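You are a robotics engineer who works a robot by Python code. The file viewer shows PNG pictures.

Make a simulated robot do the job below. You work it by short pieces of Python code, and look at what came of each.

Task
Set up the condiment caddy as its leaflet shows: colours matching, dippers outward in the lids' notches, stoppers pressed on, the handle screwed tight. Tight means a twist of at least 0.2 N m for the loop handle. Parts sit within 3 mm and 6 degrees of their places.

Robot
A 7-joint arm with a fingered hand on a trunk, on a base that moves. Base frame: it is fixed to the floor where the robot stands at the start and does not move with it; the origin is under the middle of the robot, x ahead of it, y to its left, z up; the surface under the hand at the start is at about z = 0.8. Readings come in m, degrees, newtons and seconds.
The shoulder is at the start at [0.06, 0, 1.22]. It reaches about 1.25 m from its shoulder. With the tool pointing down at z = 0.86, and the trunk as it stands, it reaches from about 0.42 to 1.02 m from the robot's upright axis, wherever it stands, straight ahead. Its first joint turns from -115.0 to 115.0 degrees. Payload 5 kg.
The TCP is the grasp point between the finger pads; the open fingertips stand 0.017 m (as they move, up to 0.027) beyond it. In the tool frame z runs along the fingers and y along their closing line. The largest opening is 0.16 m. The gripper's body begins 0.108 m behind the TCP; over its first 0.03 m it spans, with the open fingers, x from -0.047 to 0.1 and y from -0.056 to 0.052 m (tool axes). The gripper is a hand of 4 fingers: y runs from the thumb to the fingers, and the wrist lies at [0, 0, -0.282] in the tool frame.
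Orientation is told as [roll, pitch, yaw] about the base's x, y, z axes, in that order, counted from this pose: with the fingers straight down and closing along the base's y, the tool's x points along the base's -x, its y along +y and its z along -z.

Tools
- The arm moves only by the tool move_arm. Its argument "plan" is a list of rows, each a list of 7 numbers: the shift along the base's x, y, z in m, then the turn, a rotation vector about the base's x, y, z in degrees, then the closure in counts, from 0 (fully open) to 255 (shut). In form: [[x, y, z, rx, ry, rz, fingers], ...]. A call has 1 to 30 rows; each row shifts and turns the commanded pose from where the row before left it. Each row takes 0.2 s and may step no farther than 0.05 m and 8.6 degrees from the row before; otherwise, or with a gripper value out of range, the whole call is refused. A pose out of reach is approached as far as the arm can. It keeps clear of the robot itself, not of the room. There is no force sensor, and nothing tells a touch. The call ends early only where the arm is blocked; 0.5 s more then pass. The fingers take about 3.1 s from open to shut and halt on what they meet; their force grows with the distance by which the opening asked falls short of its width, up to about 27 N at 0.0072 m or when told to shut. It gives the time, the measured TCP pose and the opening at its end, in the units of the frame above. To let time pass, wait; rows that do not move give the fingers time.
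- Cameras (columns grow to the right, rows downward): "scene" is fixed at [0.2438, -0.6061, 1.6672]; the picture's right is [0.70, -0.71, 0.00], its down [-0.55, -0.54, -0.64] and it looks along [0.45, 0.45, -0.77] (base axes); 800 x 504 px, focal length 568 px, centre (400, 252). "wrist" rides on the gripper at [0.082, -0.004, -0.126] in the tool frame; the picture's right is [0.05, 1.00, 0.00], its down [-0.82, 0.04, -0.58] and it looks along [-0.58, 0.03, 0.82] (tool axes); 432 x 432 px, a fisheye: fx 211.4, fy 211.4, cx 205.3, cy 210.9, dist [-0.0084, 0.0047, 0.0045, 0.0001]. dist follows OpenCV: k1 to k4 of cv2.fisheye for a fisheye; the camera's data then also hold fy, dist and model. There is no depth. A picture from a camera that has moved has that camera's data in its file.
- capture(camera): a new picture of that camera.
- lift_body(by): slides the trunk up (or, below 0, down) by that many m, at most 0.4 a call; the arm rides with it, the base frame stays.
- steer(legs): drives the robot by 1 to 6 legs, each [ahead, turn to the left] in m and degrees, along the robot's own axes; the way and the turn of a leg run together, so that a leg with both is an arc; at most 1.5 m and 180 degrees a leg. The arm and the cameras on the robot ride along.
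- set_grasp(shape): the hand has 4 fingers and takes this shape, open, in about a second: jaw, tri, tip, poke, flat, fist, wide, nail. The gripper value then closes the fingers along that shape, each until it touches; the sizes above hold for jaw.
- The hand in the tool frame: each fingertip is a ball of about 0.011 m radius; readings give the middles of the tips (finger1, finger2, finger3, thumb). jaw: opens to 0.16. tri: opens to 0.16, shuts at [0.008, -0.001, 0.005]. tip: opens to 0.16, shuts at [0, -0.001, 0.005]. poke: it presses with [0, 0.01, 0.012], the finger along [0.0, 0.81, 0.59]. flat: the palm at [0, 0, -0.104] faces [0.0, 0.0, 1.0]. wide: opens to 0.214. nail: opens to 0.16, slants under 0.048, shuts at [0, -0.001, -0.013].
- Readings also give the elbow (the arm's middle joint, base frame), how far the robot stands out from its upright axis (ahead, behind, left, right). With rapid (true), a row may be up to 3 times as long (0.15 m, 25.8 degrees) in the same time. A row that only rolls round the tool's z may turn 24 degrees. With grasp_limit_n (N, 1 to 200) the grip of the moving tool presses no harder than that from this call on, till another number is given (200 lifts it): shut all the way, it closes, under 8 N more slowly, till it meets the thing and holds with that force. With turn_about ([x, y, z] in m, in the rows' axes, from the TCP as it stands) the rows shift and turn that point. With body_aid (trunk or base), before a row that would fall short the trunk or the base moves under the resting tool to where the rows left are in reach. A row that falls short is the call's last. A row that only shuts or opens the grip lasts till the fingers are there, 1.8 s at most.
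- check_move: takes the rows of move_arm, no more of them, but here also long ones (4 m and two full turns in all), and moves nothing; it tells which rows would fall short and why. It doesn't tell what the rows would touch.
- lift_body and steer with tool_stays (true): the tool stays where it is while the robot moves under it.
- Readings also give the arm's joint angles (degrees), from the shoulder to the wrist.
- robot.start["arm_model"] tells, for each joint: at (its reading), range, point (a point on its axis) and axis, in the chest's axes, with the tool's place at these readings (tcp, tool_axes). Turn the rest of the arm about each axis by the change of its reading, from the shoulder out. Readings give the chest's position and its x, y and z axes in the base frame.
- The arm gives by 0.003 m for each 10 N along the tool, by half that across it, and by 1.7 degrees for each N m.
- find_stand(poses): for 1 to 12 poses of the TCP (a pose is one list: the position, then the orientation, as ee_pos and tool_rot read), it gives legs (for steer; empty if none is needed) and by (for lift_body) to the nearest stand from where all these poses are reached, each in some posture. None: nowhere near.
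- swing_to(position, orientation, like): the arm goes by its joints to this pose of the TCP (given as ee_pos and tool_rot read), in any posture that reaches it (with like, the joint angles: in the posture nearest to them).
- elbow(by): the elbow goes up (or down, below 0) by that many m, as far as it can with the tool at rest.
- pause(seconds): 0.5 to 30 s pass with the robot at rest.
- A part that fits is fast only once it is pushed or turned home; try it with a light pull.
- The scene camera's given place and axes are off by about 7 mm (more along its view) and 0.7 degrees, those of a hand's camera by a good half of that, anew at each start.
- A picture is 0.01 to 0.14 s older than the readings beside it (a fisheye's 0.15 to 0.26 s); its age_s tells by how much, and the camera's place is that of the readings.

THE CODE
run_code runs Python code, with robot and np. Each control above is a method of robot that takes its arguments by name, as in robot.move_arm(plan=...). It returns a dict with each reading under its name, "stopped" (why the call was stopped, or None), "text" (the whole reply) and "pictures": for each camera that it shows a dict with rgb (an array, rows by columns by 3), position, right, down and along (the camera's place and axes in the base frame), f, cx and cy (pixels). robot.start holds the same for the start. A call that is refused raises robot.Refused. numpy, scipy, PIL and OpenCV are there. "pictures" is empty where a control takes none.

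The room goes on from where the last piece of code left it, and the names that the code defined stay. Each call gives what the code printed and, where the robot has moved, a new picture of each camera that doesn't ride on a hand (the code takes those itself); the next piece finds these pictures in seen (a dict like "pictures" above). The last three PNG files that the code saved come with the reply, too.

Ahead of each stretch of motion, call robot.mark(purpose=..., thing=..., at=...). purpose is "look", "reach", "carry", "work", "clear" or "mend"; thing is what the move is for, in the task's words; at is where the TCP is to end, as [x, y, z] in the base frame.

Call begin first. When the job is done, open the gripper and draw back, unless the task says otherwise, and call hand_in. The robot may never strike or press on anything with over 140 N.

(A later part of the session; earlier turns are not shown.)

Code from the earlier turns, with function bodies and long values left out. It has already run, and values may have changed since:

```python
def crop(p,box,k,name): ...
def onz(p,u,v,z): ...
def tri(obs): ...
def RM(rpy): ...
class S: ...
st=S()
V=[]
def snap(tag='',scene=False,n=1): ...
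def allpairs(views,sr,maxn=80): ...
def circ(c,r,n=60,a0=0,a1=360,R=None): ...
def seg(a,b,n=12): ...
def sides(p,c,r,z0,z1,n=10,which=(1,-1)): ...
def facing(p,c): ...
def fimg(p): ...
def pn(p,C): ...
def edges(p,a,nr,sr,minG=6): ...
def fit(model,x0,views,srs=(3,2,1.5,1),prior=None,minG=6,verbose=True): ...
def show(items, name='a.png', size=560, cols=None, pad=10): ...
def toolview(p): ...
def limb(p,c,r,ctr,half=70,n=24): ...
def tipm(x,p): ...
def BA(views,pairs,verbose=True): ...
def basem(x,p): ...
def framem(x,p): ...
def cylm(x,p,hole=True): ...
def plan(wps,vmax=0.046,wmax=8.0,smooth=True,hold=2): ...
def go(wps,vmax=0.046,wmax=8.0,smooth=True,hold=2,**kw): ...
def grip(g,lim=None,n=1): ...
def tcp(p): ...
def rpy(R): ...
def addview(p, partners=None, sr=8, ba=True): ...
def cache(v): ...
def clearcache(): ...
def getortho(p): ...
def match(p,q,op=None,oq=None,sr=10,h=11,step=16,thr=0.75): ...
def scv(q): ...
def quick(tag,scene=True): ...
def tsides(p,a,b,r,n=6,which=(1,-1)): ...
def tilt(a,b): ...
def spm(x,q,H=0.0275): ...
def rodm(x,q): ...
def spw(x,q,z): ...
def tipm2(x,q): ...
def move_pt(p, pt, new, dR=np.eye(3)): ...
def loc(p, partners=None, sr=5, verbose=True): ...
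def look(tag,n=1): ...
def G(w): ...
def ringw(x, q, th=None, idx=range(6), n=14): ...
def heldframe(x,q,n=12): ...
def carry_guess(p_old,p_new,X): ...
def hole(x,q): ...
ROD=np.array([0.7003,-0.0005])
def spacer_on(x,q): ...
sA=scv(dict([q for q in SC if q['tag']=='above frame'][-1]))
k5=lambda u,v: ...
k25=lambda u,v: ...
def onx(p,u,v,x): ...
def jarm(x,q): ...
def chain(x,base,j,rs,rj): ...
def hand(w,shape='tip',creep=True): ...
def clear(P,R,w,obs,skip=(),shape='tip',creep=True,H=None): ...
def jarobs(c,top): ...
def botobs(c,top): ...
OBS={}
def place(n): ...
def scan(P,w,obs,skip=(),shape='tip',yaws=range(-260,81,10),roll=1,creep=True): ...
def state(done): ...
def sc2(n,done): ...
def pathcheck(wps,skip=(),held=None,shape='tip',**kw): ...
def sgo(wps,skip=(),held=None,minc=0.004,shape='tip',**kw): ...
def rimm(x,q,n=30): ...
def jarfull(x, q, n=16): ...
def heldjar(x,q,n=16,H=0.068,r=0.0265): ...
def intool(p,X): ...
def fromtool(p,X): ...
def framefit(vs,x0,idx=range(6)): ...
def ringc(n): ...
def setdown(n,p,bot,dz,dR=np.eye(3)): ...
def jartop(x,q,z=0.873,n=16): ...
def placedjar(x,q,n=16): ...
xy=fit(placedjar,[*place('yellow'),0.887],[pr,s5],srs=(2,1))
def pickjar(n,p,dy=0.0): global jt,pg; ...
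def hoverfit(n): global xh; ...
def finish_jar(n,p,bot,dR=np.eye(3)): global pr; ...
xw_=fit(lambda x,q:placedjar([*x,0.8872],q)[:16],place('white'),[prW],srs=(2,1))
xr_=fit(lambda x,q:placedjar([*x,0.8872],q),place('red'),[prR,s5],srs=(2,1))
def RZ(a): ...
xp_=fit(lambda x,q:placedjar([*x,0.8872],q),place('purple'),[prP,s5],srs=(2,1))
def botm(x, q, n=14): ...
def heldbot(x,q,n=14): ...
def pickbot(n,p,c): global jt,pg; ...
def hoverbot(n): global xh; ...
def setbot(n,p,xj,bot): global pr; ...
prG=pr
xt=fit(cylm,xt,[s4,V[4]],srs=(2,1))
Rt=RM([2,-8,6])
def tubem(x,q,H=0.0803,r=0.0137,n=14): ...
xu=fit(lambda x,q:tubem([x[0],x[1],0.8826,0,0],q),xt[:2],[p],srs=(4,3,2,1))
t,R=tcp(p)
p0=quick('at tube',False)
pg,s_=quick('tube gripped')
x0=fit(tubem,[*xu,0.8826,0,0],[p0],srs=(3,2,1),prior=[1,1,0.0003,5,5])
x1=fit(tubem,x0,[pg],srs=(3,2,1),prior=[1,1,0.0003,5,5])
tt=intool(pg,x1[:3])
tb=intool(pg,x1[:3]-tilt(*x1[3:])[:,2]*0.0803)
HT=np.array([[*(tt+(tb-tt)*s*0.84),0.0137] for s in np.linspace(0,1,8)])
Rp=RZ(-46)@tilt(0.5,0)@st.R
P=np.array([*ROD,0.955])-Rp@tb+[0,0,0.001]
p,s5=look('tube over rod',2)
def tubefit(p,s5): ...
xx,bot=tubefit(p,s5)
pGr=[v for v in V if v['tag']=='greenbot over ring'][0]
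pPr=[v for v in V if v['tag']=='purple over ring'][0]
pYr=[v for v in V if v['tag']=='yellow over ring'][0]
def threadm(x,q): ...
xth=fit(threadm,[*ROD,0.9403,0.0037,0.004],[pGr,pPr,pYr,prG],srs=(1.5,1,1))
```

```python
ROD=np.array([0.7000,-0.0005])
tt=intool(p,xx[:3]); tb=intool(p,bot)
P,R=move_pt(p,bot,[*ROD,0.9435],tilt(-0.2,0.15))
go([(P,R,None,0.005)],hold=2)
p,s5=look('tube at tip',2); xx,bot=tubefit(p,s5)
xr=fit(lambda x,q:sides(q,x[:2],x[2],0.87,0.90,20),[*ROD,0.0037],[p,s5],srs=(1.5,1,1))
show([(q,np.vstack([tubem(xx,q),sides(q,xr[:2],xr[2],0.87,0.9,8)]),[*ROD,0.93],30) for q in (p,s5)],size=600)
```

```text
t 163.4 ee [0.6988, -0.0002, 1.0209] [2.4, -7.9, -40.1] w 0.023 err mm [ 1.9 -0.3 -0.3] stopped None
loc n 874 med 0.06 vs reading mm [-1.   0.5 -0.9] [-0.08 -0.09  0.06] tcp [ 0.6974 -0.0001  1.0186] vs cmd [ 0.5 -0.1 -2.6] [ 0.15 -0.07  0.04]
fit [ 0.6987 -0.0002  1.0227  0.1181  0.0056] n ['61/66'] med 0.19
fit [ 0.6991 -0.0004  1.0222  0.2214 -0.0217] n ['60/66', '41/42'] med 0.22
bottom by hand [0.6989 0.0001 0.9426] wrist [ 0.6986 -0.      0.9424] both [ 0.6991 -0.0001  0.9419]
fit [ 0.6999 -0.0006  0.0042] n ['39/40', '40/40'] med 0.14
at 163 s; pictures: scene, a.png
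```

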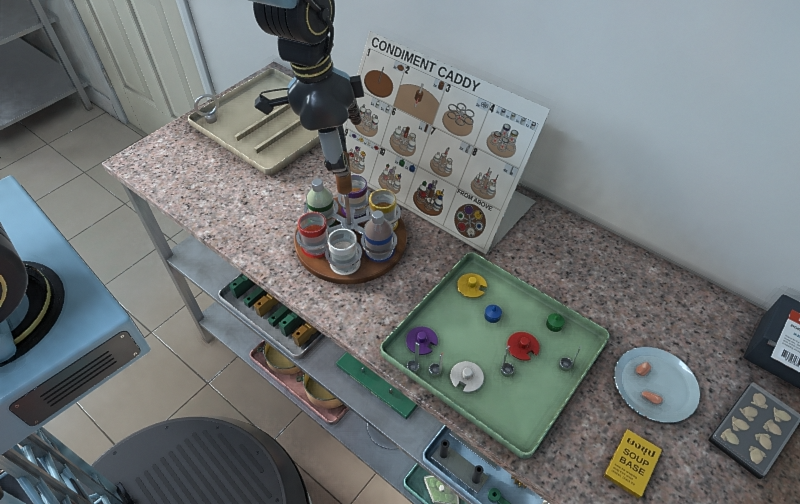

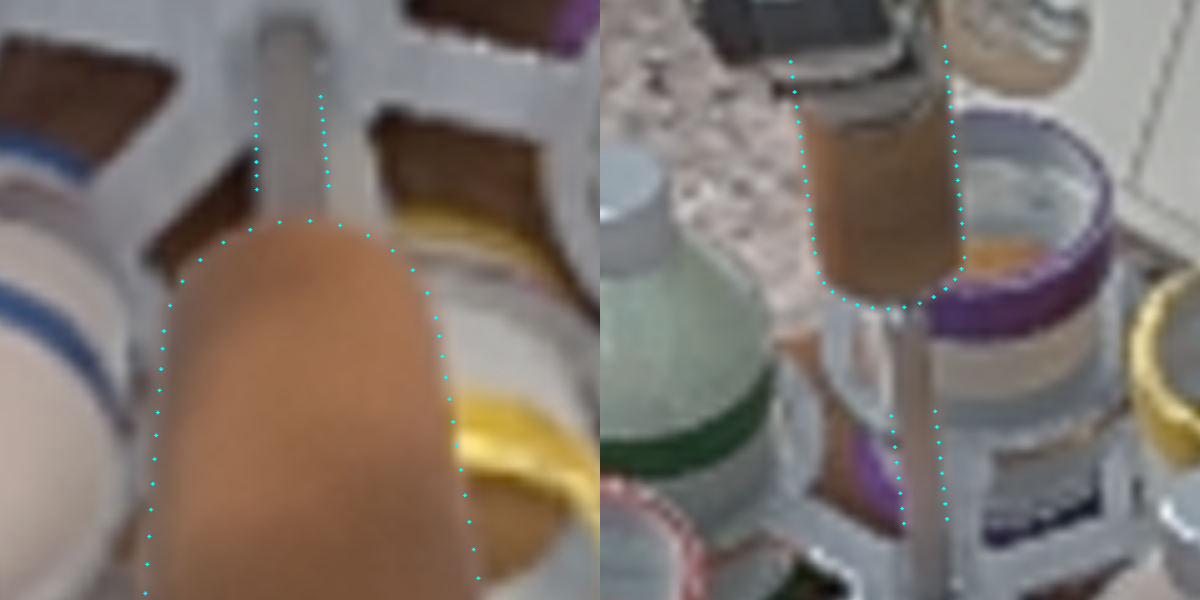

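```python
tb=(intool(p,bot)+tb)/2
go([(st.p+[0.0007,-0.0004,0],None,None)],smooth=False,hold=2)
q=loc(snap('tube trim')); b=fromtool(q,tb); print(b)
assert np.linalg.norm(b[:2]-ROD)<0.0007
go([(st.p+[*((ROD-b[:2])*0.5),-0.003],None,None,0.0015),(st.p+[*((ROD-b[:2])*0.5),-0.009],None,None,0.002)],hold=2)
p2,s6=look('tube on tip'); x2,b2=tubefit(p2,s6)
show([(q,tubem(x2,q)) for q in (p2,s6)],size=500)
```

```text
t 164.1 ee [0.6987, -0.0013, 1.0202] [2.4, -7.9, -40.1] w 0.023 err mm [ 1.1 -1.  -1. ] stopped None
loc n 876 med 0.06 vs reading mm [-0.5  0.3 -1.1] [-0.06 -0.09  0.03] tcp [ 0.6986 -0.0008  1.0185] vs cmd [ 0.9 -0.5 -2.7] [ 0.15 -0.07  0.03]
[ 0.7001 -0.0008  0.9422]
t 166.2 ee [0.6982, -0.0004, 1.0104] [2.4, -7.9, -40.1] w 0.023 err mm [ 0.6 -0.2 -1.8] stopped None
loc n 846 med 0.06 vs reading mm [-0.4 -0.2 -0.2] [-0.08 -0.11  0.05] tcp [ 0.6985 -0.0009  1.0096] vs cmd [ 0.9 -0.8 -2.6] [ 0.15 -0.09  0.01]
fit [ 0.6997 -0.0011  1.0137  0.2317 -0.2132] n ['63/66'] med 0.18
fit [ 0.7    -0.0013  1.0133  0.311  -0.2782] n ['58/66', '40/42'] med 0.2
bottom by hand [ 0.7001 -0.0009  0.9333] wrist [ 0.7    -0.0007  0.9334] both [ 0.7004 -0.0009  0.933 ]
at 166 s; pictures: scene, a.png
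```

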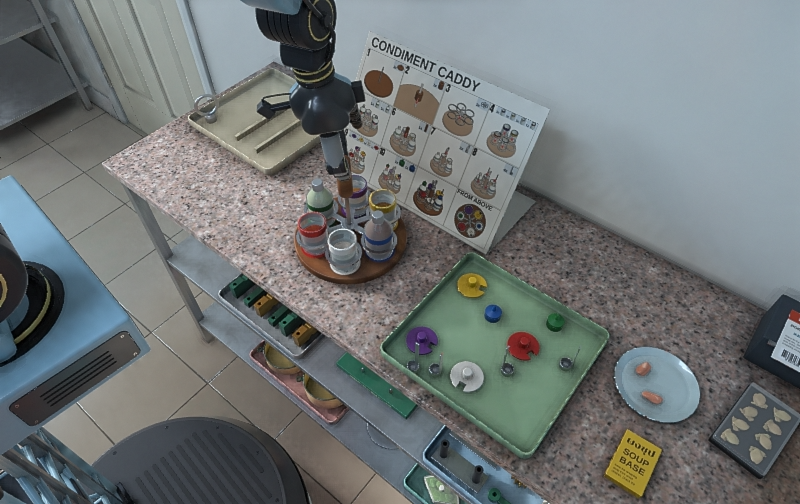

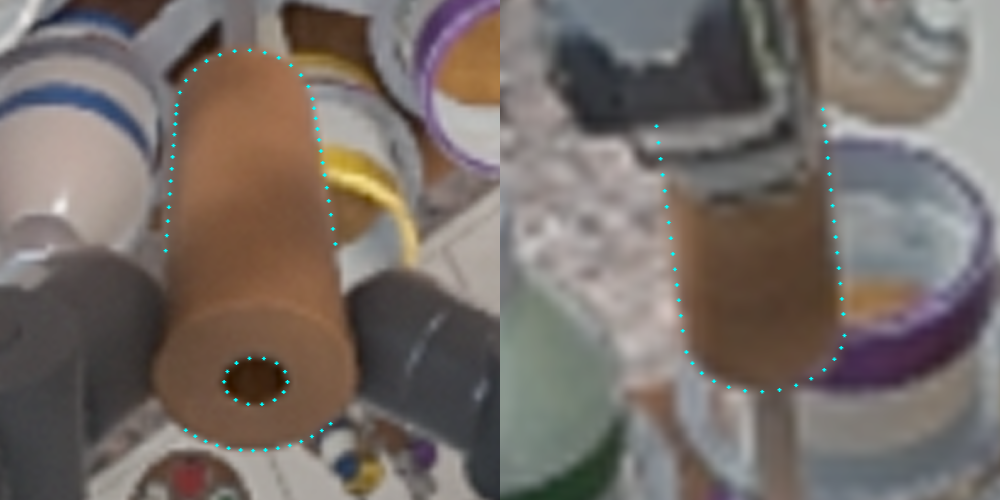

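```python
go([(st.p+[0.0001,0.0005,-0.012],None,None,0.006),(st.p+[0.0002,0.0006,-0.076],None,None,0.012),(st.p+[0.0002,0.0006,-0.0838],None,None,0.004)],hold=1)
p2,s6=look('tube down'); print(fromtool(p2,tt),fromtool(p2,tb))
xtop=fit(lambda x,q:circ([*ROD,x[0]],0.0137,14,facing(q,ROD)+130,facing(q,ROD)+230),[0.929],[p2],srs=(3,2,1))
assert abs(xtop[0]-0.929)<0.0025
robot.mark(purpose='clear',thing='tall sleeve of the caddy',at=[*ROD,0.97])
grip(G(0.044)); p3,s7=look('tube released')
OBS['tube']=[(*ROD,0.0137,0.929)]
def torus(q,c,Rm,Rr,r,n=28,a0=-30,a1=210):
    # silhouettes of a ring: Rm columns = in-plane horizontal, up, normal
    a=np.radians(np.linspace(a0,a1,n)); C=np.asarray(c)+Rr*(np.outer(np.cos(a),Rm[:,0])+np.outer(np.sin(a),Rm[:,1])); T=-np.outer(np.sin(a),Rm[:,0])+np.outer(np.cos(a),Rm[:,1])
    D=C-q['position']; N=np.cross(T,D); N/=np.linalg.norm(N,axis=1,keepdims=True)
    return np.vstack([np.hstack([C+r*N,T]),np.hstack([C-r*N,T])])
def loopR(ang,R=np.eye(3)):
    u=np.array([np.cos(np.radians(ang)),np.sin(np.radians(ang)),0]); return R@np.stack([u,[0,0,1],np.cross(u,[0,0,1])],1)
print(tri([(V[4],*k25(462,170)),(sA,180+185/7-.43,40+385/7-.43)]),onz(V[4],*k25(485,197),0.803),onz(sA,180+220/7-.43,40+562/7-.43,0.803))
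def loopm(x,q): return torus(q,x[:3],loopR(x[3]),x[4],x[5])
qF=[v for v in V if v['tag']=='above frame'][0]
xl=fit(loopm,[0.719,0.537,0.853,-15,0.025,0.004],[sA,V[2],V[3],V[4]],srs=(6,4,3,2,1))
show([(q,loopm(xl,q)) for q in (sA,V[2],V[3],V[4])]+[(p3,circ([*ROD,0.929],0.0137,12),[*ROD,0.93],50),(s7,circ([*ROD,0.929],0.0137,12),[*ROD,0.91],40)],size=480,pad=16)
```

```text
t 169.1 ee [0.6988, -0.0, 0.9279] [2.4, -7.9, -40.1] w 0.023 err mm [ 1.  -0.4 -0.5] stopped None
loc n 617 med 0.07 vs reading mm [-0.6  0.1 -0.4] [-0.01 -0.12  0.04] tcp [0.699  0.     0.9264] vs cmd [ 1.2 -0.4 -2. ] [ 0.18 -0.1  -0.01]
[ 0.7001 -0.0001  0.9307] [0.7006 0.0001 0.85  ]
fit [0.9307] n ['13/14'] med 0.11
t 170.8 ee [0.6988, -0.0001, 0.9281] [2.5, -7.8, -40.0] w 0.0438 err mm [ 1.  -0.5 -0.3] stopped None
[[0.0309, 0.1236, -0.0141], [0.0002, 0.0321, 0.0061], [-0.0301, 0.1191, -0.0109], [0.0004, -0.0353, 0.0045]]
loc n 618 med 0.07 vs reading mm [-0.6  0.  -1.4] [-0.08 -0.13  0.  ] tcp [ 0.6989 -0.0001  0.9254] vs cmd [ 1.1 -0.5 -2.9] [ 0.18 -0.12  0.01]
(array([0.7184, 0.5316, 0.8742]), [array([-4.5,  7.4]), array([-2.3,  0.5])]) [0.7189 0.5365 0.803 ] [0.7164 0.5314 0.803 ]
fit [  0.7209   0.535    0.8478 -15.3404   0.0264   0.    ] n ['45/56', '50/56', '41/56', '13/56'] med 0.3
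at 171 s; pictures: scene, a.png
```

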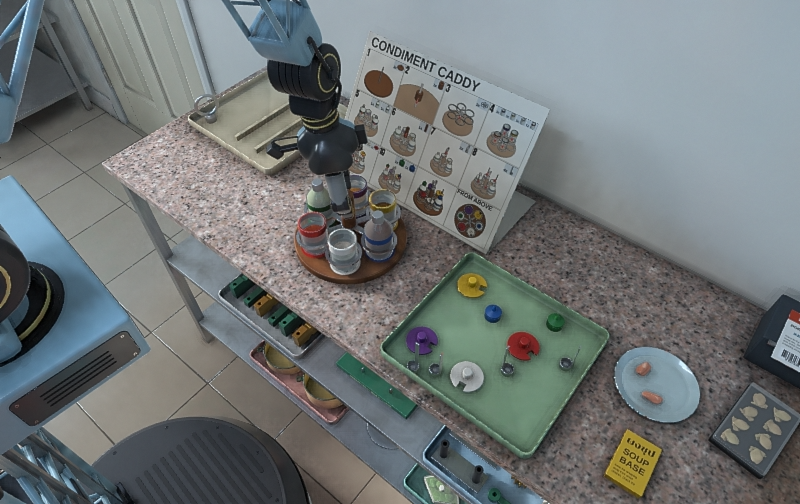

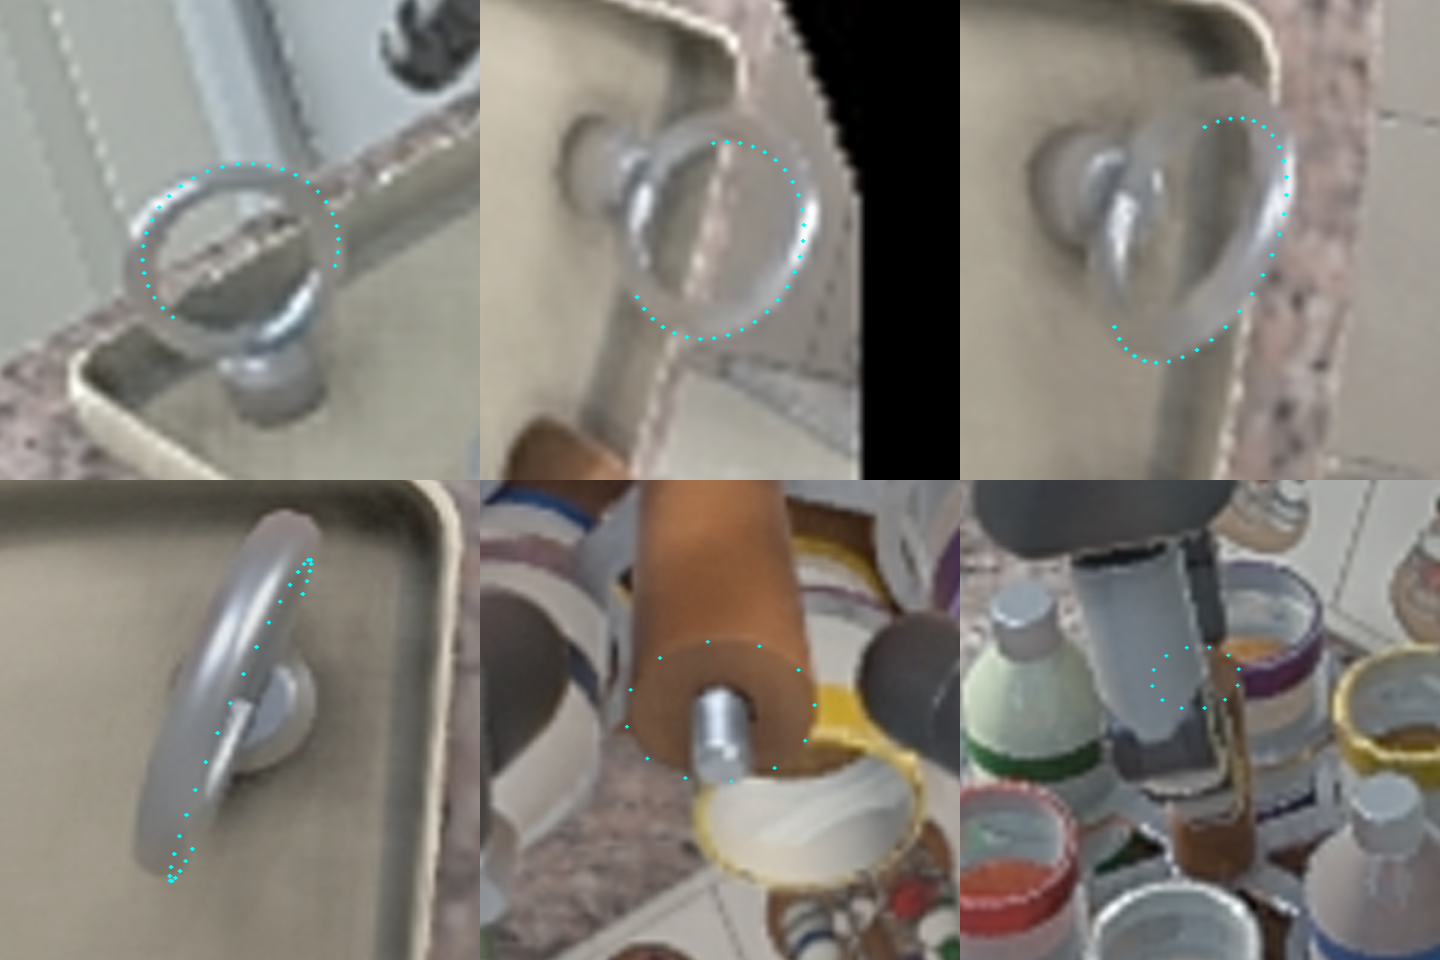

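```python
k3=lambda u,v,c,h,S=480:(c[0]+(u-S/2)*2*h/S,c[1]+(v-S/2)*2*h/S)
def nutm(x,q,zb=0.8025):
    f=facing(q,x[:2]); return circ([x[0],x[1],zb],x[2],14,f-70,f+70)
best=None
for z in (0.846,0.85,0.854):
  for a in (-12,-18):
    xl=fit(lambda x,q:torus(q,x[:3],loopR(x[3]),x[4],0.0042),[0.718,0.5335,z,a,0.025],[sA,V[2],V[3],V[4]],srs=(3,2,1.5,1))
xl=fit(loopm,[*xl,0.0042],[sA,V[2],V[3],V[4]],srs=(1.5,1))
xn=fit(nutm,[*xl[:2],0.012],[sA,V[2],V[3]],srs=(2,1))
show([(q,np.vstack([loopm(xl,q),nutm(xn,q),circ([*xl[:2],0.82],0.012,10)])) for q in (sA,V[2],V[3],V[4])],size=600,pad=8)
```

```text
fit [  0.7169   0.5327   0.8471 -14.0492   0.0256] n ['54/56', '35/56', '44/56', '25/56'] med 0.17
fit [  0.7169   0.5328   0.847  -14.4126   0.0256] n ['54/56', '34/56', '45/56', '21/56'] med 0.19
fit [  0.7169   0.5327   0.8471 -14.1394   0.0256] n ['54/56', '35/56', '45/56', '28/56'] med 0.22
fit [  0.7169   0.5329   0.8468 -14.5207   0.0256] n ['53/56', '34/56', '45/56', '19/56'] med 0.19
fit [  0.7169   0.5326   0.8471 -14.1647   0.0256] n ['54/56', '35/56', '46/56', '29/56'] med 0.21
fit [  0.7169   0.5328   0.847  -14.401    0.0256] n ['54/56', '34/56', '45/56', '22/56'] med 0.21
fit [  0.717    0.5325   0.8473 -13.7721   0.0256   0.0039] n ['54/56', '34/56', '45/56', '28/56'] med 0.15
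fit [0.7173 0.5329 0.0138] n ['14/14', '14/14', '13/14'] med 0.12
at 171 s; pictures: a.png
```

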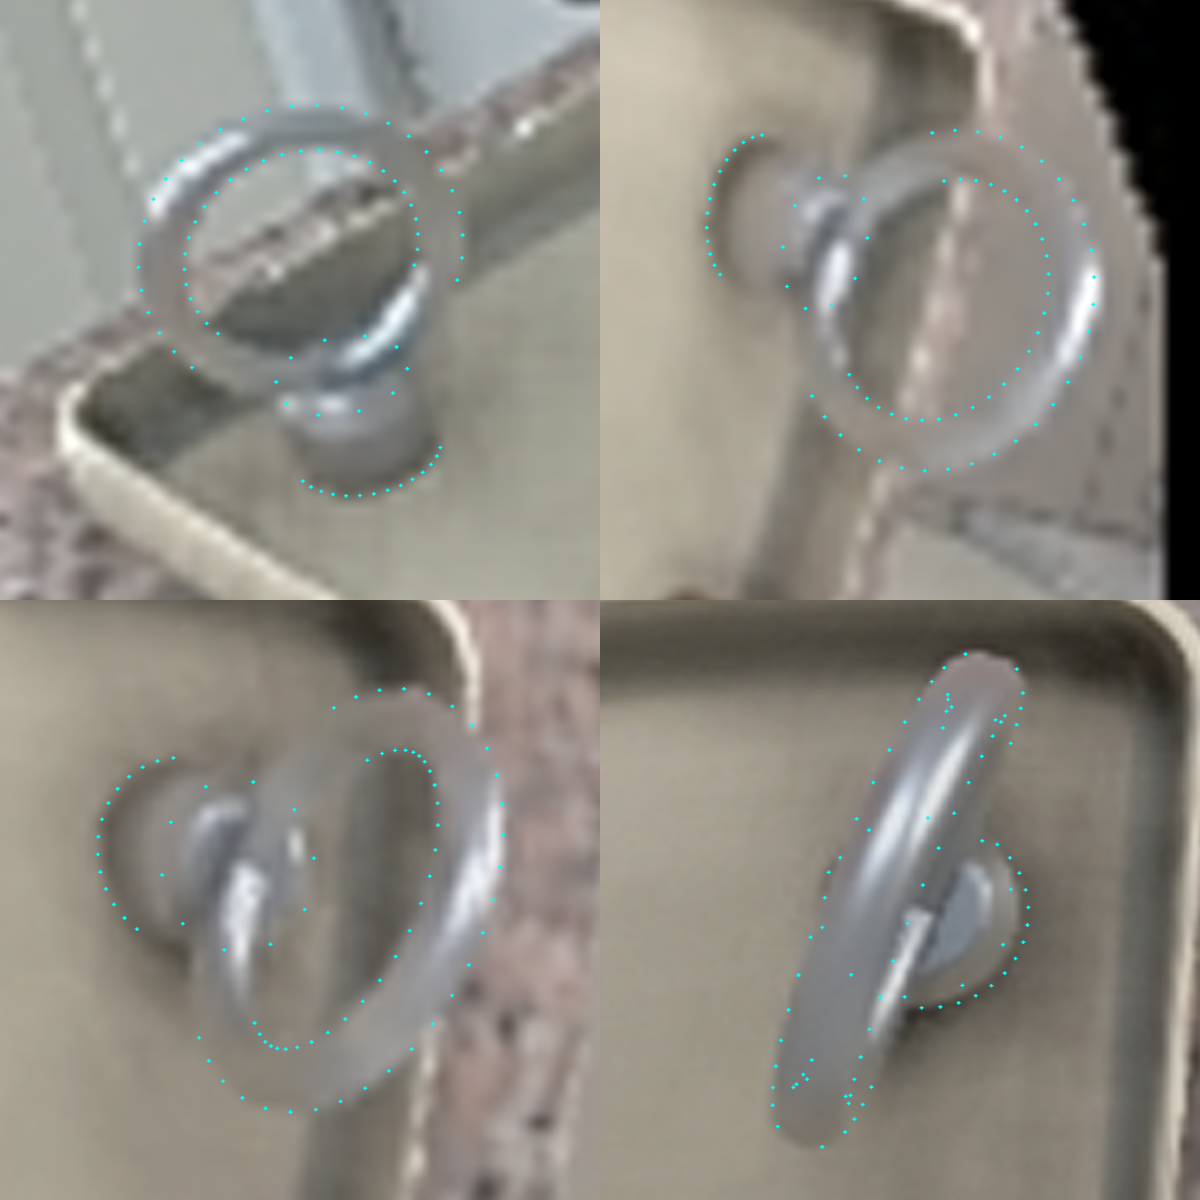

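```python
OBS['loop']=[(*(xl[:2]+s*np.array([np.cos(np.radians(xl[3])),np.sin(np.radians(xl[3]))])),0.004,0.8472+np.sqrt(max(0.0296**2-s*s,0))) for s in np.linspace(-0.0256,0.0256,9)]
robot.mark(purpose='reach',thing='loop handle',at=[xl[0],xl[1],0.852])
Rl=RM([2.0,0,90+xl[3]])
sgo([(st.p+[0,0,0.052],None,None,0.03),([xl[0]-0.002,xl[1]-0.03,0.925],Rl,G(0.076)),([xl[0],xl[1],0.90],None,None,0.015)])
p,s5=look('above loop',2); pL=p; print(st.last['joint angles'])
xl2=fit(lambda x,q:torus(q,[x[0],x[1],x[2]],loopR(x[3]),0.0256,0.004),xl[:4],[p,sA,V[3],V[4]],srs=(3,2,1.5,1))
xl3=fit(lambda x,q:np.vstack([torus(q,[x[0],x[1],xl2[2]],loopR(xl2[3]),0.0256,0.004)]),xl2[:2],[p],srs=(3,2,1.5,1))
crop(p,(0,0,432,432),2.5,'b.png')
show([(q,np.vstack([loopm([*xl2,0.0256,0.004],q),nutm([*xl2[:2],0.0135],q)])) for q in (p,s5)],size=600,pad=8)
```

```text
min clearance (np.float64(0.0078), 'finger-tube', array([0.698, 0.   , 0.932]))
t 175.8 ee [0.7175, 0.5317, 0.8976] [1.8, 0.2, 76.0] w 0.0751 err mm [ 0.5 -0.8 -2.4] stopped None
loc n 278 med 0.08 vs reading mm [-0.7  0.3  0.2] [ 0.18  0.02 -0.09] tcp [0.716  0.5319 0.8974] vs cmd [-0.9 -0.6 -2.6] [-0.12 -0.17 -0.28]
[-20.8, 59.6, 36.8, 82.9, -39.2, 51.9, -97.2]
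fit [  0.717    0.5325   0.8473 -13.7526] n ['46/56', '54/56', '45/56', '28/56'] med 0.14
fit [0.7171 0.5325] n ['46/56'] med 0.13
at 176 s; pictures: scene, b.png, a.png
```

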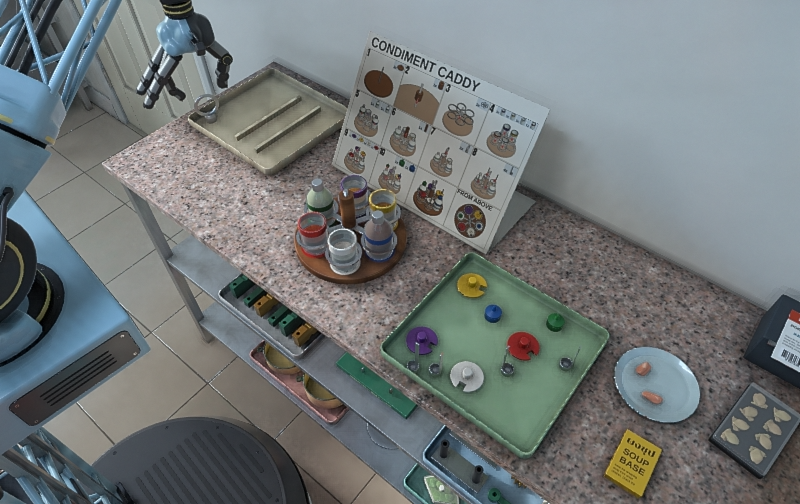

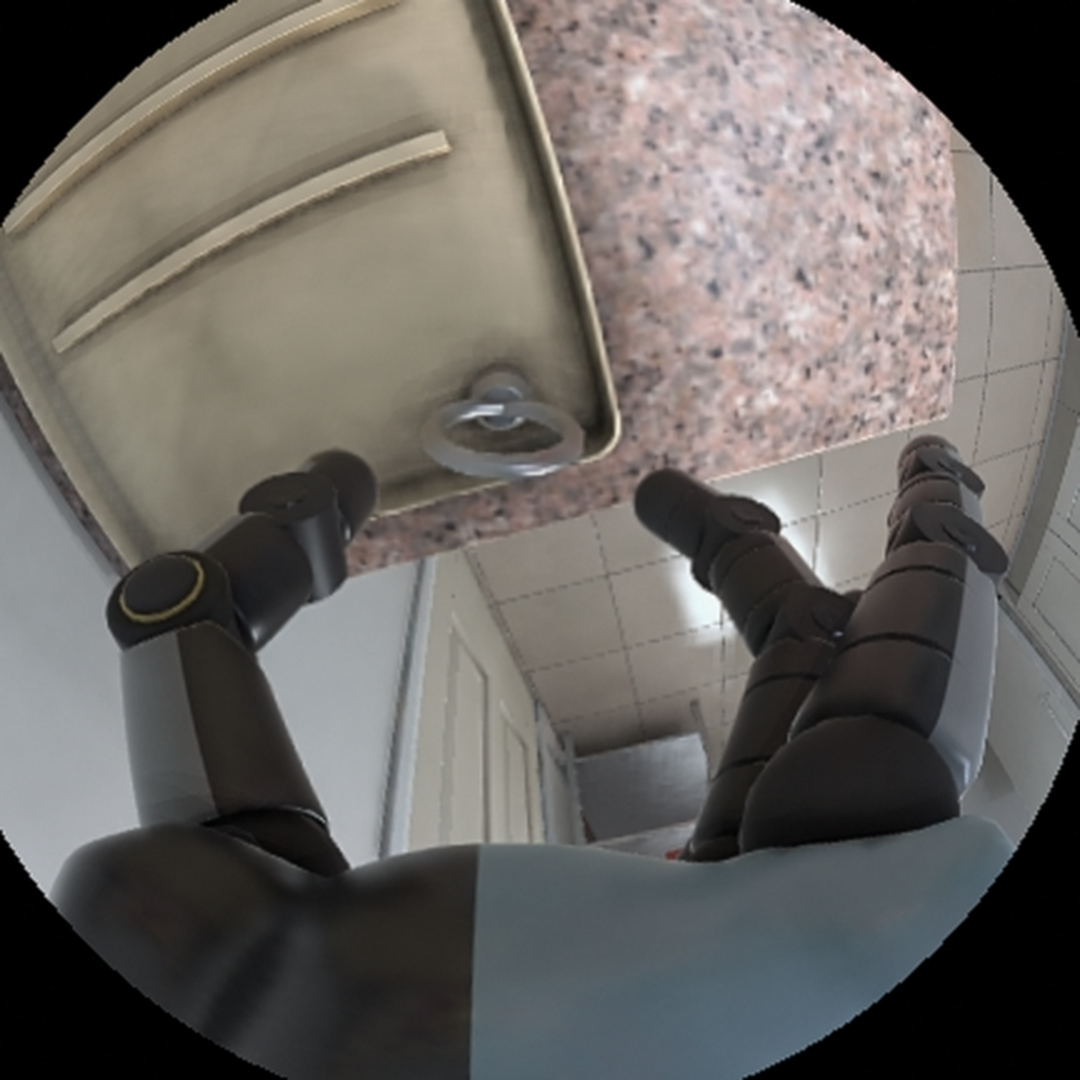

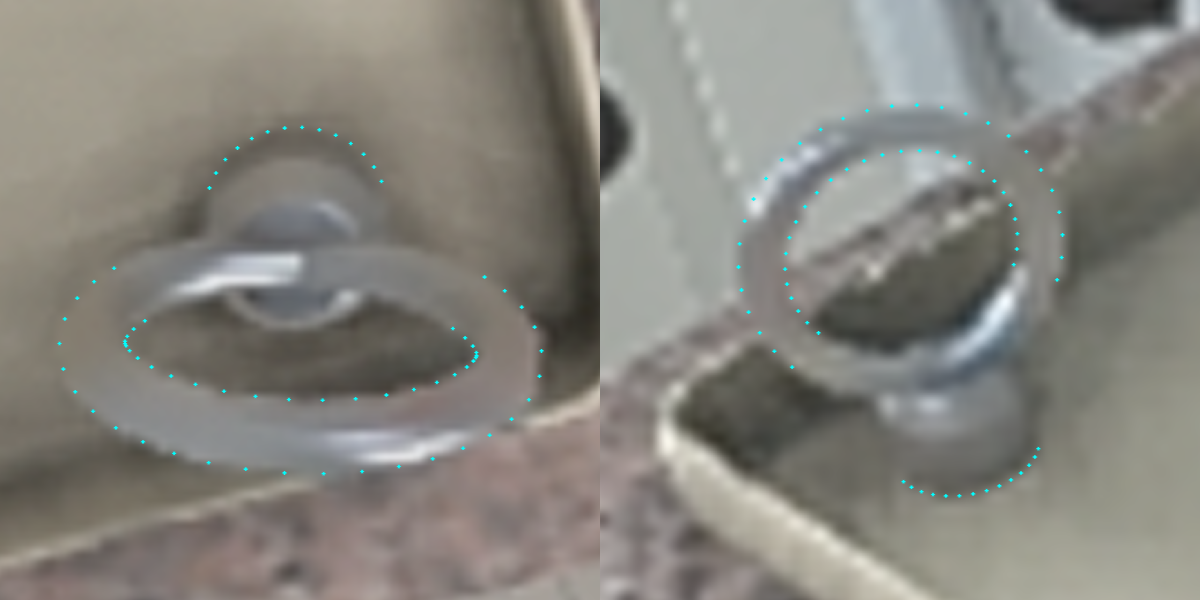

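```python
t,R=tcp(p); dR=RZ(90+xl2[3]-rpy(R)[2]); P=st.p+np.array([*xl2[:2],0.8468])-R@np.array([0,-0.0003,0.005])-t
go([(P+[0,0,0.012],dR@st.R,None,0.02),(P,None,None,0.008)],hold=2)
p0,_=look('at loop')
def heldloop(x,q,nut=True):
    R=tilt(x[4],x[5]); c=np.array(x[:3]); b=c-R[:,2]*0.0447; f=facing(q,b)
    L=[torus(q,c,loopR(x[3],R),0.0256,0.004,a0=25,a1=155,n=20)]
    if nut: L.append(circ(b,0.0122,16,f-75,f+75,R))
    return np.vstack(L)
x0=fit(lambda x,q:heldloop([*x,0,0],q,False),xl2,[p0],srs=(2,1),prior=[1,1,0.0005,3]); print('in tool',intool(p0,x0[:3]))
assert abs(intool(p0,x0[:3])[0])<0.0013
grip(255,18)
pg,s_=look('loop gripped')
show([(q,heldloop([*x0,0,0],q)) for q in (p0,pg)],size=640,pad=30)
```

```text
t 177.5 ee [0.7166, 0.5318, 0.8526] [1.8, 0.2, 76.0] w 0.0751 err mm [-1.2 -1.3 -1.8] stopped None
loc n 225 med 0.1 vs reading mm [ 0.5  0.2 -0.2] [ 0.18  0.   -0.13] tcp [0.7173 0.5321 0.8519] vs cmd [-0.5 -1.1 -2.5] [-0.06 -0.17 -0.61]
fit [  0.717    0.5322   0.8477 -13.142 ] n ['38/40'] med 0.15
in tool [-0.0001  0.0002  0.0043]
t 179.2 ee [0.7167, 0.532, 0.8522] [1.7, 0.1, 76.4] w 0.0545 err mm [-1.1 -1.1 -2.2] stopped None
[[0.0299, 0.1128, -0.0047], [-0.0007, 0.0368, 0.0064], [-0.0292, 0.1125, -0.0053], [0.0002, -0.0387, 0.0036]]
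loc n 222 med 0.09 vs reading mm [ 0.7 -0.3 -0.4] [ 0.18 -0.01 -0.06] tcp [0.7174 0.5319 0.8509] vs cmd [-0.5 -1.2 -3.5] [-0.03 -0.16 -0.12]
at 179 s; pictures: scene, a.png
```

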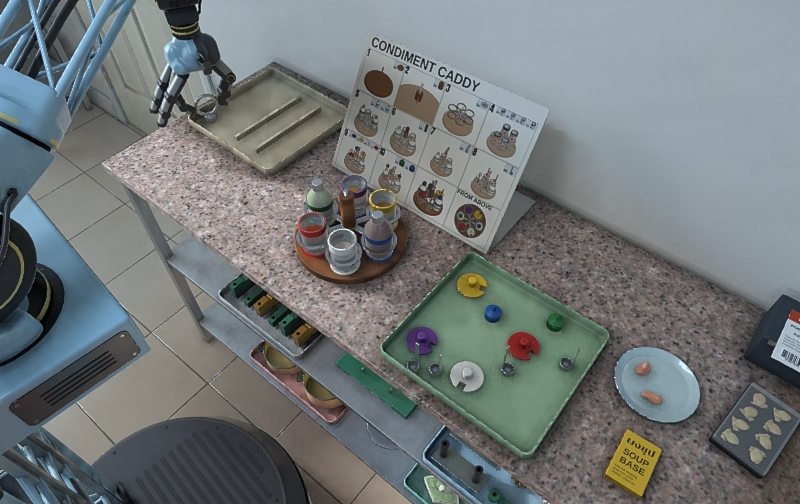

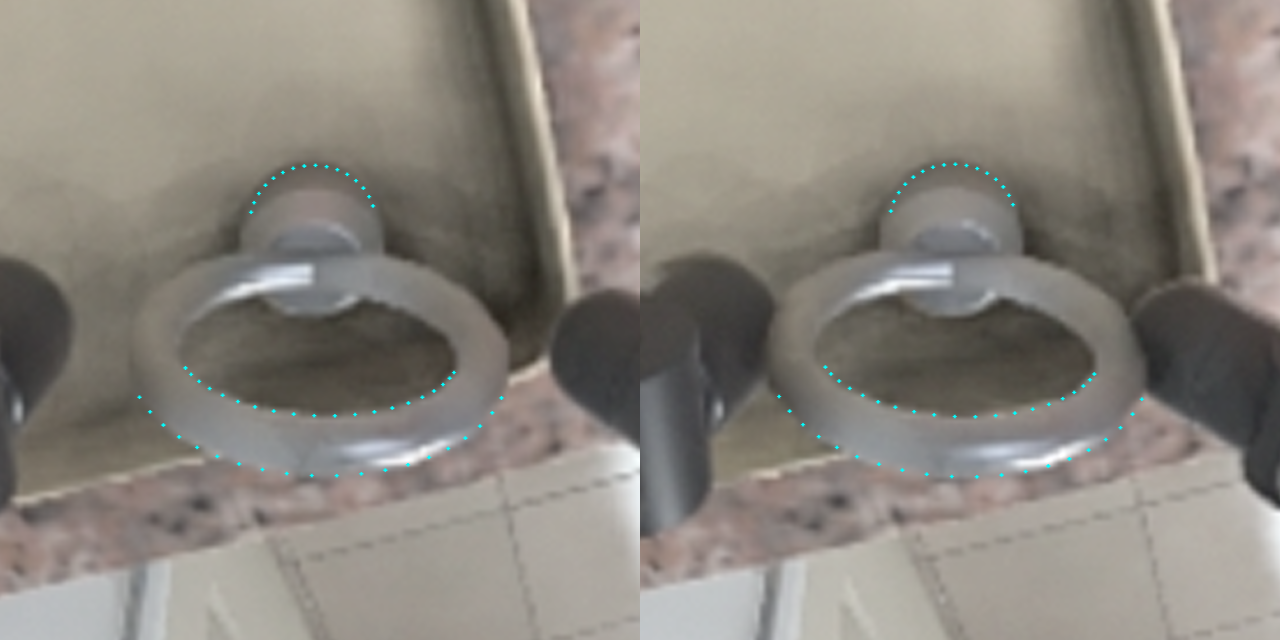

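```python
robot.mark(purpose='carry',thing='loop handle',at=[*ROD,0.99])
x1=fit(heldloop,[*x0,0,0],[pg],srs=(2,1),prior=[1,1,0.0005,3,3,3])
lc=intool(pg,x1[:3]); lb=intool(pg,x1[:3]-tilt(*x1[4:])[:,2]*0.0447); LR=tcp(pg)[1].T@loopR(x1[3],tilt(*x1[4:])); del OBS['loop']
HL=np.array([[*(lb+(lc-lb)*0.25),0.0125]])
Rp=RZ(24)@st.R; P=np.array([*ROD,0.953])-Rp@lb+[0,0,0.002]
wps=[(st.p+[0,-0.002,0.02],None,None,0.012),(st.p+[0,-0.03,0.07],None,None,0.03),([0.703,0.2,1.005],RZ(15)@st.R,None,0.042),(P+[0,0.025,0.003],Rp,None,0.04),(P,None,None,0.012)]
print(robot.check_move(plan=plan(wps)[0])['text'])
sgo(wps,held=HL)
p,s5=look('loop over rod',2); print(st.last['joint angles'])
def loopguess(p):
    t,R=tcp(p); M=R@LR; a=M[:,1]; return [*fromtool(p,lc),np.degrees(np.arctan2(M[1,0],M[0,0])),-np.degrees(a[1]),np.degrees(a[0])]
def loopfit(p,s5):
    g=loopguess(p); xw=fit(heldloop,g,[p],srs=(2,1.5,1),prior=[1,1,0.0005,3,3,3]); xx=fit(heldloop,xw,[p,s5],srs=(1.5,1),prior=[1,1,0.002,3,3,3])
    bo=lambda x:x[:3]-tilt(*x[4:])[:,2]*0.0447
    print('guess',np.array(g),'\nbottom by hand',fromtool(p,lb),'wrist',bo(xw),'both',bo(xx)); return xx,bo(xx)
xx,bot=loopfit(p,s5)
show([(q,np.vstack([heldloop(xx,q),circ([*ROD,0.94],0.004,10)])) for q in (p,s5)],size=640,pad=15)
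```

```text
fit [  0.7172   0.5306   0.8492 -12.7849  -0.2866  -0.0553] n ['52/56'] med 0.2
every row is in reach
fingertips at the last pose, as now bent (base frame): [[0.594, -0.049, 1.009], [0.663, -0.006, 0.996], [0.584, 0.01, 1.009], [0.738, 0.007, 0.995]]
min clearance (np.float64(0.0127), 'held-rod', array([0.7  , 0.001, 1.001]))
t 184.2 ee [0.6995, 0.0017, 1.0007] [2.1, -0.1, 100.3] w 0.054 err mm [-0.2  0.7 -0.7] stopped None
loc n 1072 med 0.1 vs reading mm [-1.1 -0.9  0. ] [0.1  0.12 0.08] tcp [0.6982 0.0002 0.9994] vs cmd [-1.4 -0.8 -2. ] [ 0.12  0.16 -0.12]
[39.2, 37.0, 49.3, 120.2, -41.4, 44.0, -153.2]
fit [ 0.6983 -0.0004  0.9968  9.6467 -0.9481 -0.3767] n ['53/56'] med 0.14
fit [ 0.6986 -0.0003  0.9968  9.115  -0.99    0.0724] n ['52/56', '47/56'] med 0.23
guess [ 0.6986 -0.0011  0.9977 11.214  -0.1515  0.1532] 
bottom by hand [ 0.6984 -0.0012  0.953 ] wrist [ 0.6986 -0.0011  0.9521] both [ 0.6986 -0.0011  0.9521]
at 184 s; pictures: scene, a.png
```

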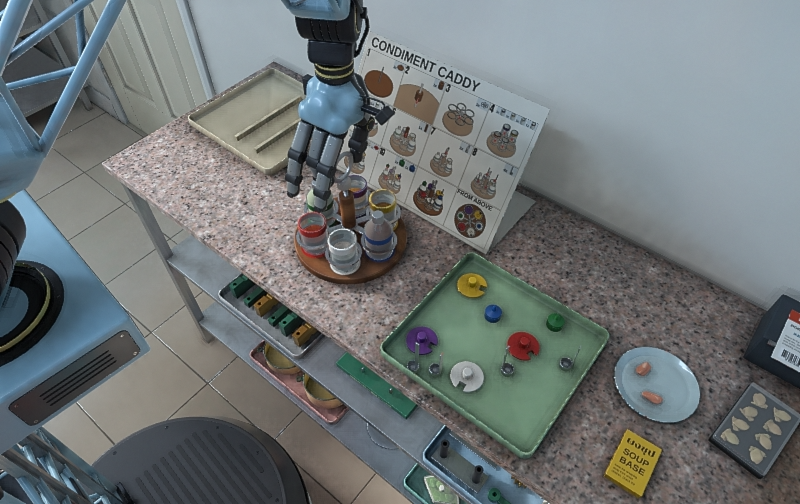

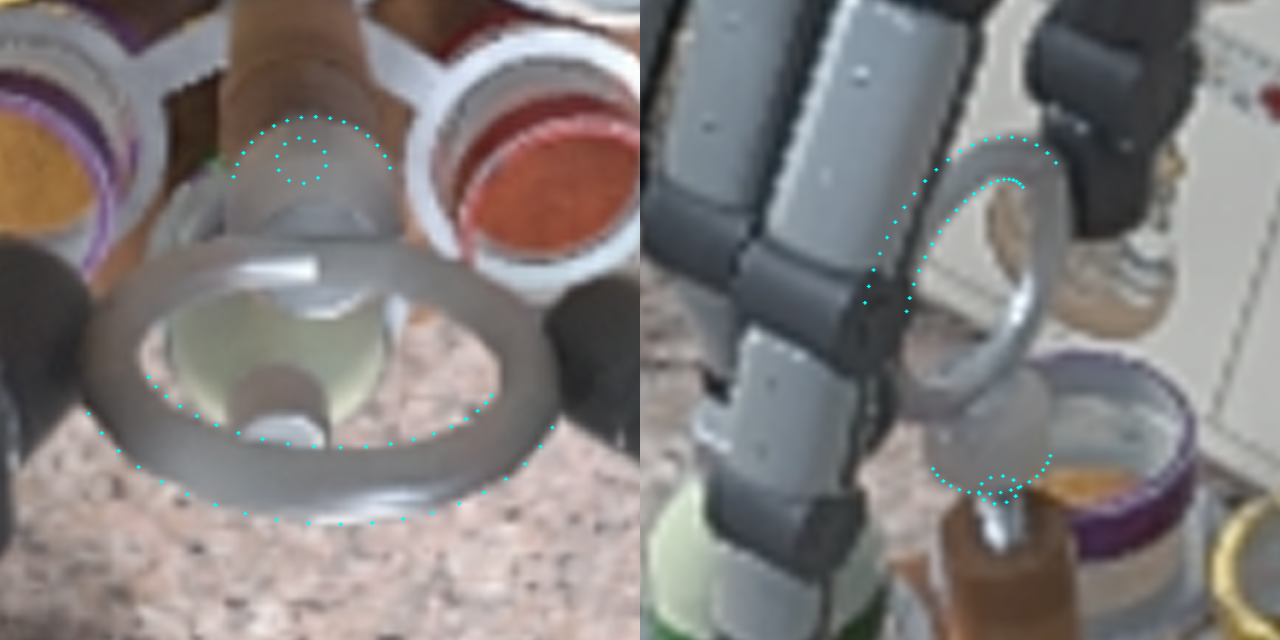

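```python
def setloop(p,xx):
    global lc,lb,LR
    lc=intool(p,xx[:3]); lb=intool(p,xx[:3]-tilt(*xx[4:])[:,2]*0.0447); LR=tcp(p)[1].T@loopR(xx[3],tilt(*xx[4:]))
setloop(p,xx)
P,R=move_pt(p,bot,[*ROD,0.9425],tilt(0.8,0))
go([(P,R,None,0.004)],hold=2)
p,s5=look('loop at tip',2); xx,bot=loopfit(p,s5)
show([(q,np.vstack([heldloop(xx,q),circ([*ROD,0.929],0.0137,16)])) for q in (p,s5)],size=560,pad=15)
```

```text
t 185.7 ee [0.7013, 0.0003, 0.99] [2.0, -0.8, 100.1] w 0.054 err mm [ 0.2 -0.7 -1.7] stopped None
loc n 1042 med 0.09 vs reading mm [-1.  -0.9  0.7] [0.08 0.04 0.16] tcp [ 0.7001 -0.0009  0.9905] vs cmd [-1.  -1.9 -1.2] [ 0.05  0.15 -0.14]
fit [ 0.7    -0.0013  0.9877 10.3517 -0.2493 -0.6691] n ['55/56'] med 0.23
fit [ 0.7004 -0.0013  0.9877  9.4674 -0.3113  0.0548] n ['53/56', '49/56'] med 0.18
guess [ 0.7005 -0.0015  0.988   9.0877 -0.2596  0.0622] 
bottom by hand [ 0.7005 -0.0017  0.9433] wrist [ 0.7005 -0.0015  0.943 ] both [ 0.7003 -0.0015  0.943 ]
at 186 s; pictures: scene, a.png
```

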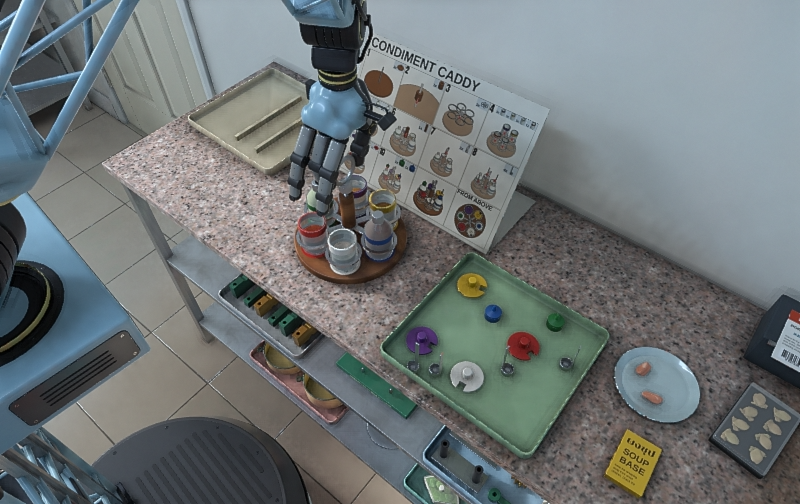

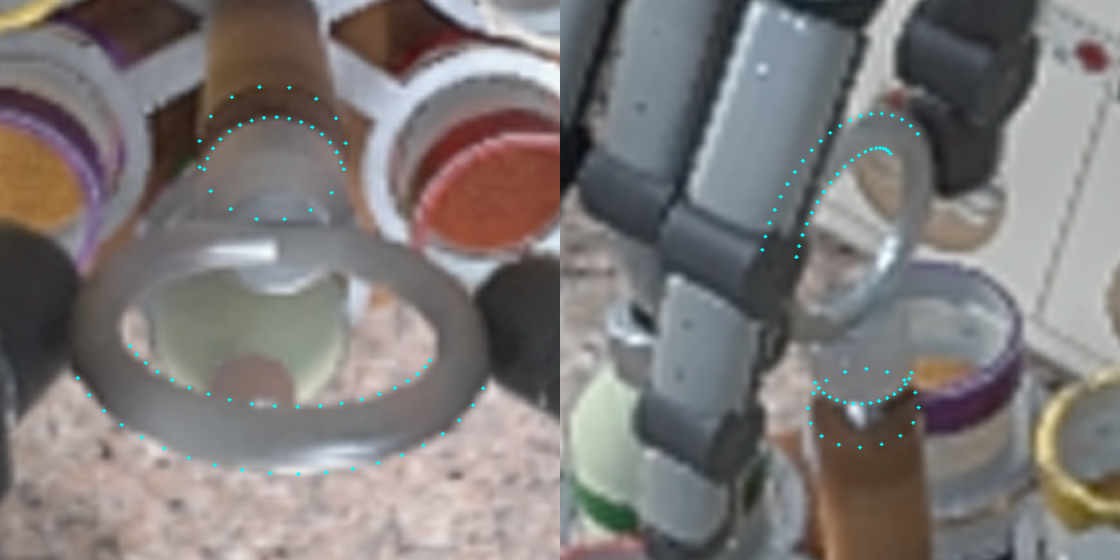

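```python
setloop(p,xx)
robot.mark(purpose='work',thing='loop handle',at=[*ROD,0.977])
go([(st.p+[-0.0003,0.001,-0.0015],None,None)],smooth=False,hold=2)
q=loc(snap('loop trim')); b=fromtool(q,lb); print(b)
assert np.linalg.norm(b[:2]-ROD)<0.0007
go([(st.p+[*((ROD-b[:2])*0.7),-0.0045],None,None,0.0015)],hold=2)
p,s5=look('loop on tip',2); xx,bot=loopfit(p,s5)
show([(q,np.vstack([heldloop(xx,q),circ([*ROD,0.929],0.0137,16)])) for q in (p,s5)],size=560,pad=15)
```

```text
t 186.4 ee [0.6999, 0.0012, 0.9895] [2.0, -0.8, 100.1] w 0.054 err mm [-0.9 -0.8 -0.7] stopped None
loc n 1044 med 0.09 vs reading mm [-0.3 -0.4  0.1] [0.04 0.07 0.13] tcp [0.6998 0.0002 0.9886] vs cmd [-1.  -1.8 -1.7] [ 0.04  0.16 -0.17]
[ 0.7    -0.0004  0.941 ]
t 188.1 ee [0.7008, 0.0016, 0.9845] [2.0, -0.8, 100.1] w 0.0531 err mm [ 0.  -0.3 -1.2] stopped None
loc n 1036 med 0.09 vs reading mm [-1.1 -1.  -0.3] [0.07 0.09 0.12] tcp [ 0.6997 -0.0002  0.984 ] vs cmd [-1.1 -2.1 -1.7] [ 0.04  0.23 -0.18]
fit [ 0.6994 -0.0008  0.9819  8.9704 -1.244  -1.2898] n ['55/56'] med 0.18
fit [ 0.6994 -0.0008  0.9818  9.1907 -1.4266 -1.2291] n ['54/56', '50/56'] med 0.2
guess [ 0.7    -0.0005  0.9812  9.4293 -0.3264  0.1305] 
bottom by hand [ 0.6999 -0.0008  0.9365] wrist [ 0.7004 -0.0017  0.9372] both [ 0.7004 -0.0019  0.9372]
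at 188 s; pictures: scene, a.png
```

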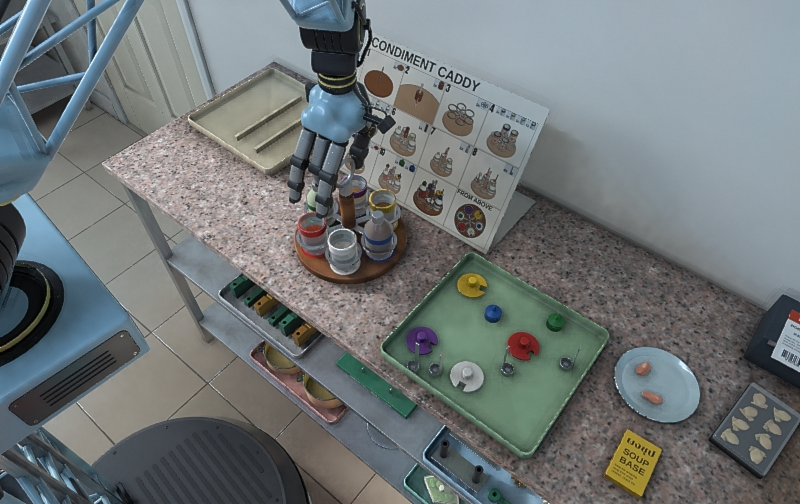

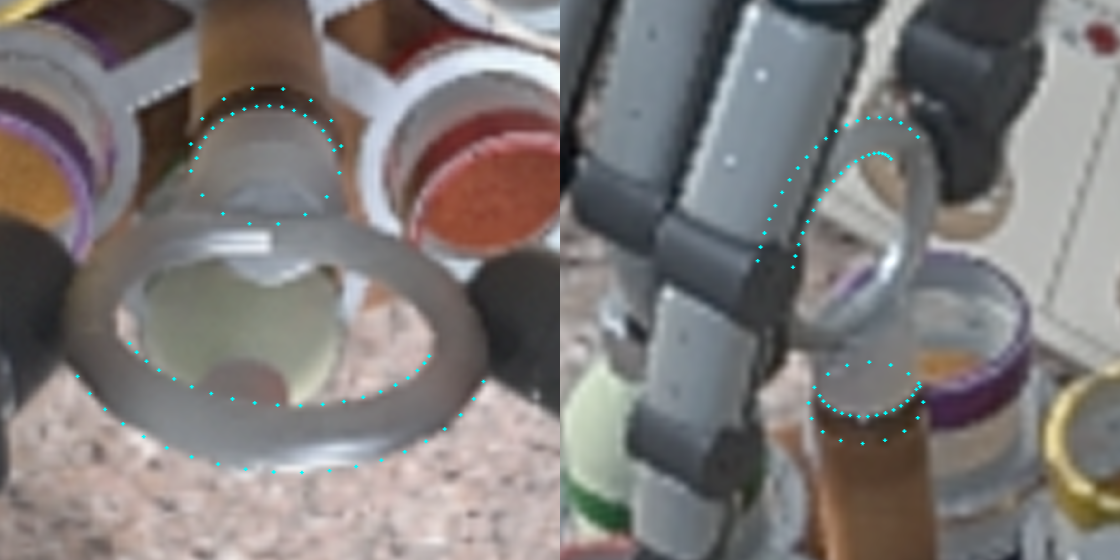

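```python
HIST=[]
def screw(deg,dz,dxy=(0,0),step=8.3,hold=2):
    # turn clockwise about the rod's upright axis through the loop's centre
    n=int(np.ceil(abs(deg)/step)); c=st.p+st.R@lc; wps=[]
    for i in range(1,n+1):
        R=RZ(-deg*i/n)@st.R; wps.append((c+np.array([dxy[0],dxy[1],dz])*i/n-R@lc,R,None))
    return go(wps,wmax=8.5,hold=hold)
def basefit(vs):
    def m(x,q):
        L=[]
        for nme in ('yellow','purple','red'):
            a=np.radians(x[2]); d=JP[nme]-ROD0; c=x[:2]+np.array([[np.cos(a),-np.sin(a)],[np.sin(a),np.cos(a)]])@d; L.append(placedjar([*c,0.8872],q))
        return np.vstack(L)
    return fit(m,[*ROD,0],vs,srs=(3,2,1))
ROD0=ROD.copy(); JP={'yellow':xy[:2],'purple':xp_,'red':xr_,'white':xw_}
def loopcheck(tag):
    p,s5=look(tag,2); xx,bot=loopfit(p,s5); t,R=tcp(p)
    print('J',st.last['joint angles'],'yaw cmd',rpy(st.R)[2].round(2),'vis',rpy(R)[2].round(2),'loop-hand',((xx[3]-rpy(R)[2]+90+90)%180-90).round(2),'in tool',intool(p,xx[:3]))
    HIST.append((tag,p,s5,xx)); show([(q,np.vstack([heldloop(xx,q),circ([*ROD,0.929],0.0137,16)])) for q in (p,s5)],size=560,pad=15); return p,s5,xx,bot
HIST.append(('start',p,s5,xx)); print(intool(p,xx[:3]),lc)
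screw(90,-0.0008)
p,s5,xx,bot=loopcheck('turn 90'); basefit([p,s5])
```

```text
[0.0006 0.0003 0.0022] [ 0.0004 -0.0003  0.0028]
t 191.4 ee [0.7013, 0.001, 0.9823] [1.8, -0.8, 10.2] w 0.053 err mm [-0.1 -0.8 -2.6] stopped None
loc n 1608 med 0.03 vs reading mm [-0.8 -0.1  0.3] [-0.02  0.1   0.06] tcp [0.7011 0.0011 0.9829] vs cmd [-0.4 -0.7 -2. ] [-0.09  0.13 -0.17]
fit [  0.7002   0.0012   0.9811 -81.0708  -2.1722   1.3307] n ['53/56'] med 0.21
fit [  0.7009   0.0014   0.9801 -80.9864  -2.6098   1.7284] n ['50/56', '56/56'] med 0.14
guess [  0.7007   0.0009   0.9801 -80.5629  -0.1807   0.4949] 
bottom by hand [0.7003 0.0007 0.9354] wrist [ 0.6991 -0.0005  0.9364] both [ 0.6996 -0.0006  0.9355]
J [23.1, 30.5, 26.8, 121.9, -21.9, 31.9, -81.3] yaw cmd 10.53 vis 10.35 loop-hand -1.34 in tool [0.0001 0.0002 0.0028]
fit [ 0.7004 -0.0007 -0.0832] n ['74/96', '80/96'] med 0.25
at 191 s; pictures: scene, a.png
```

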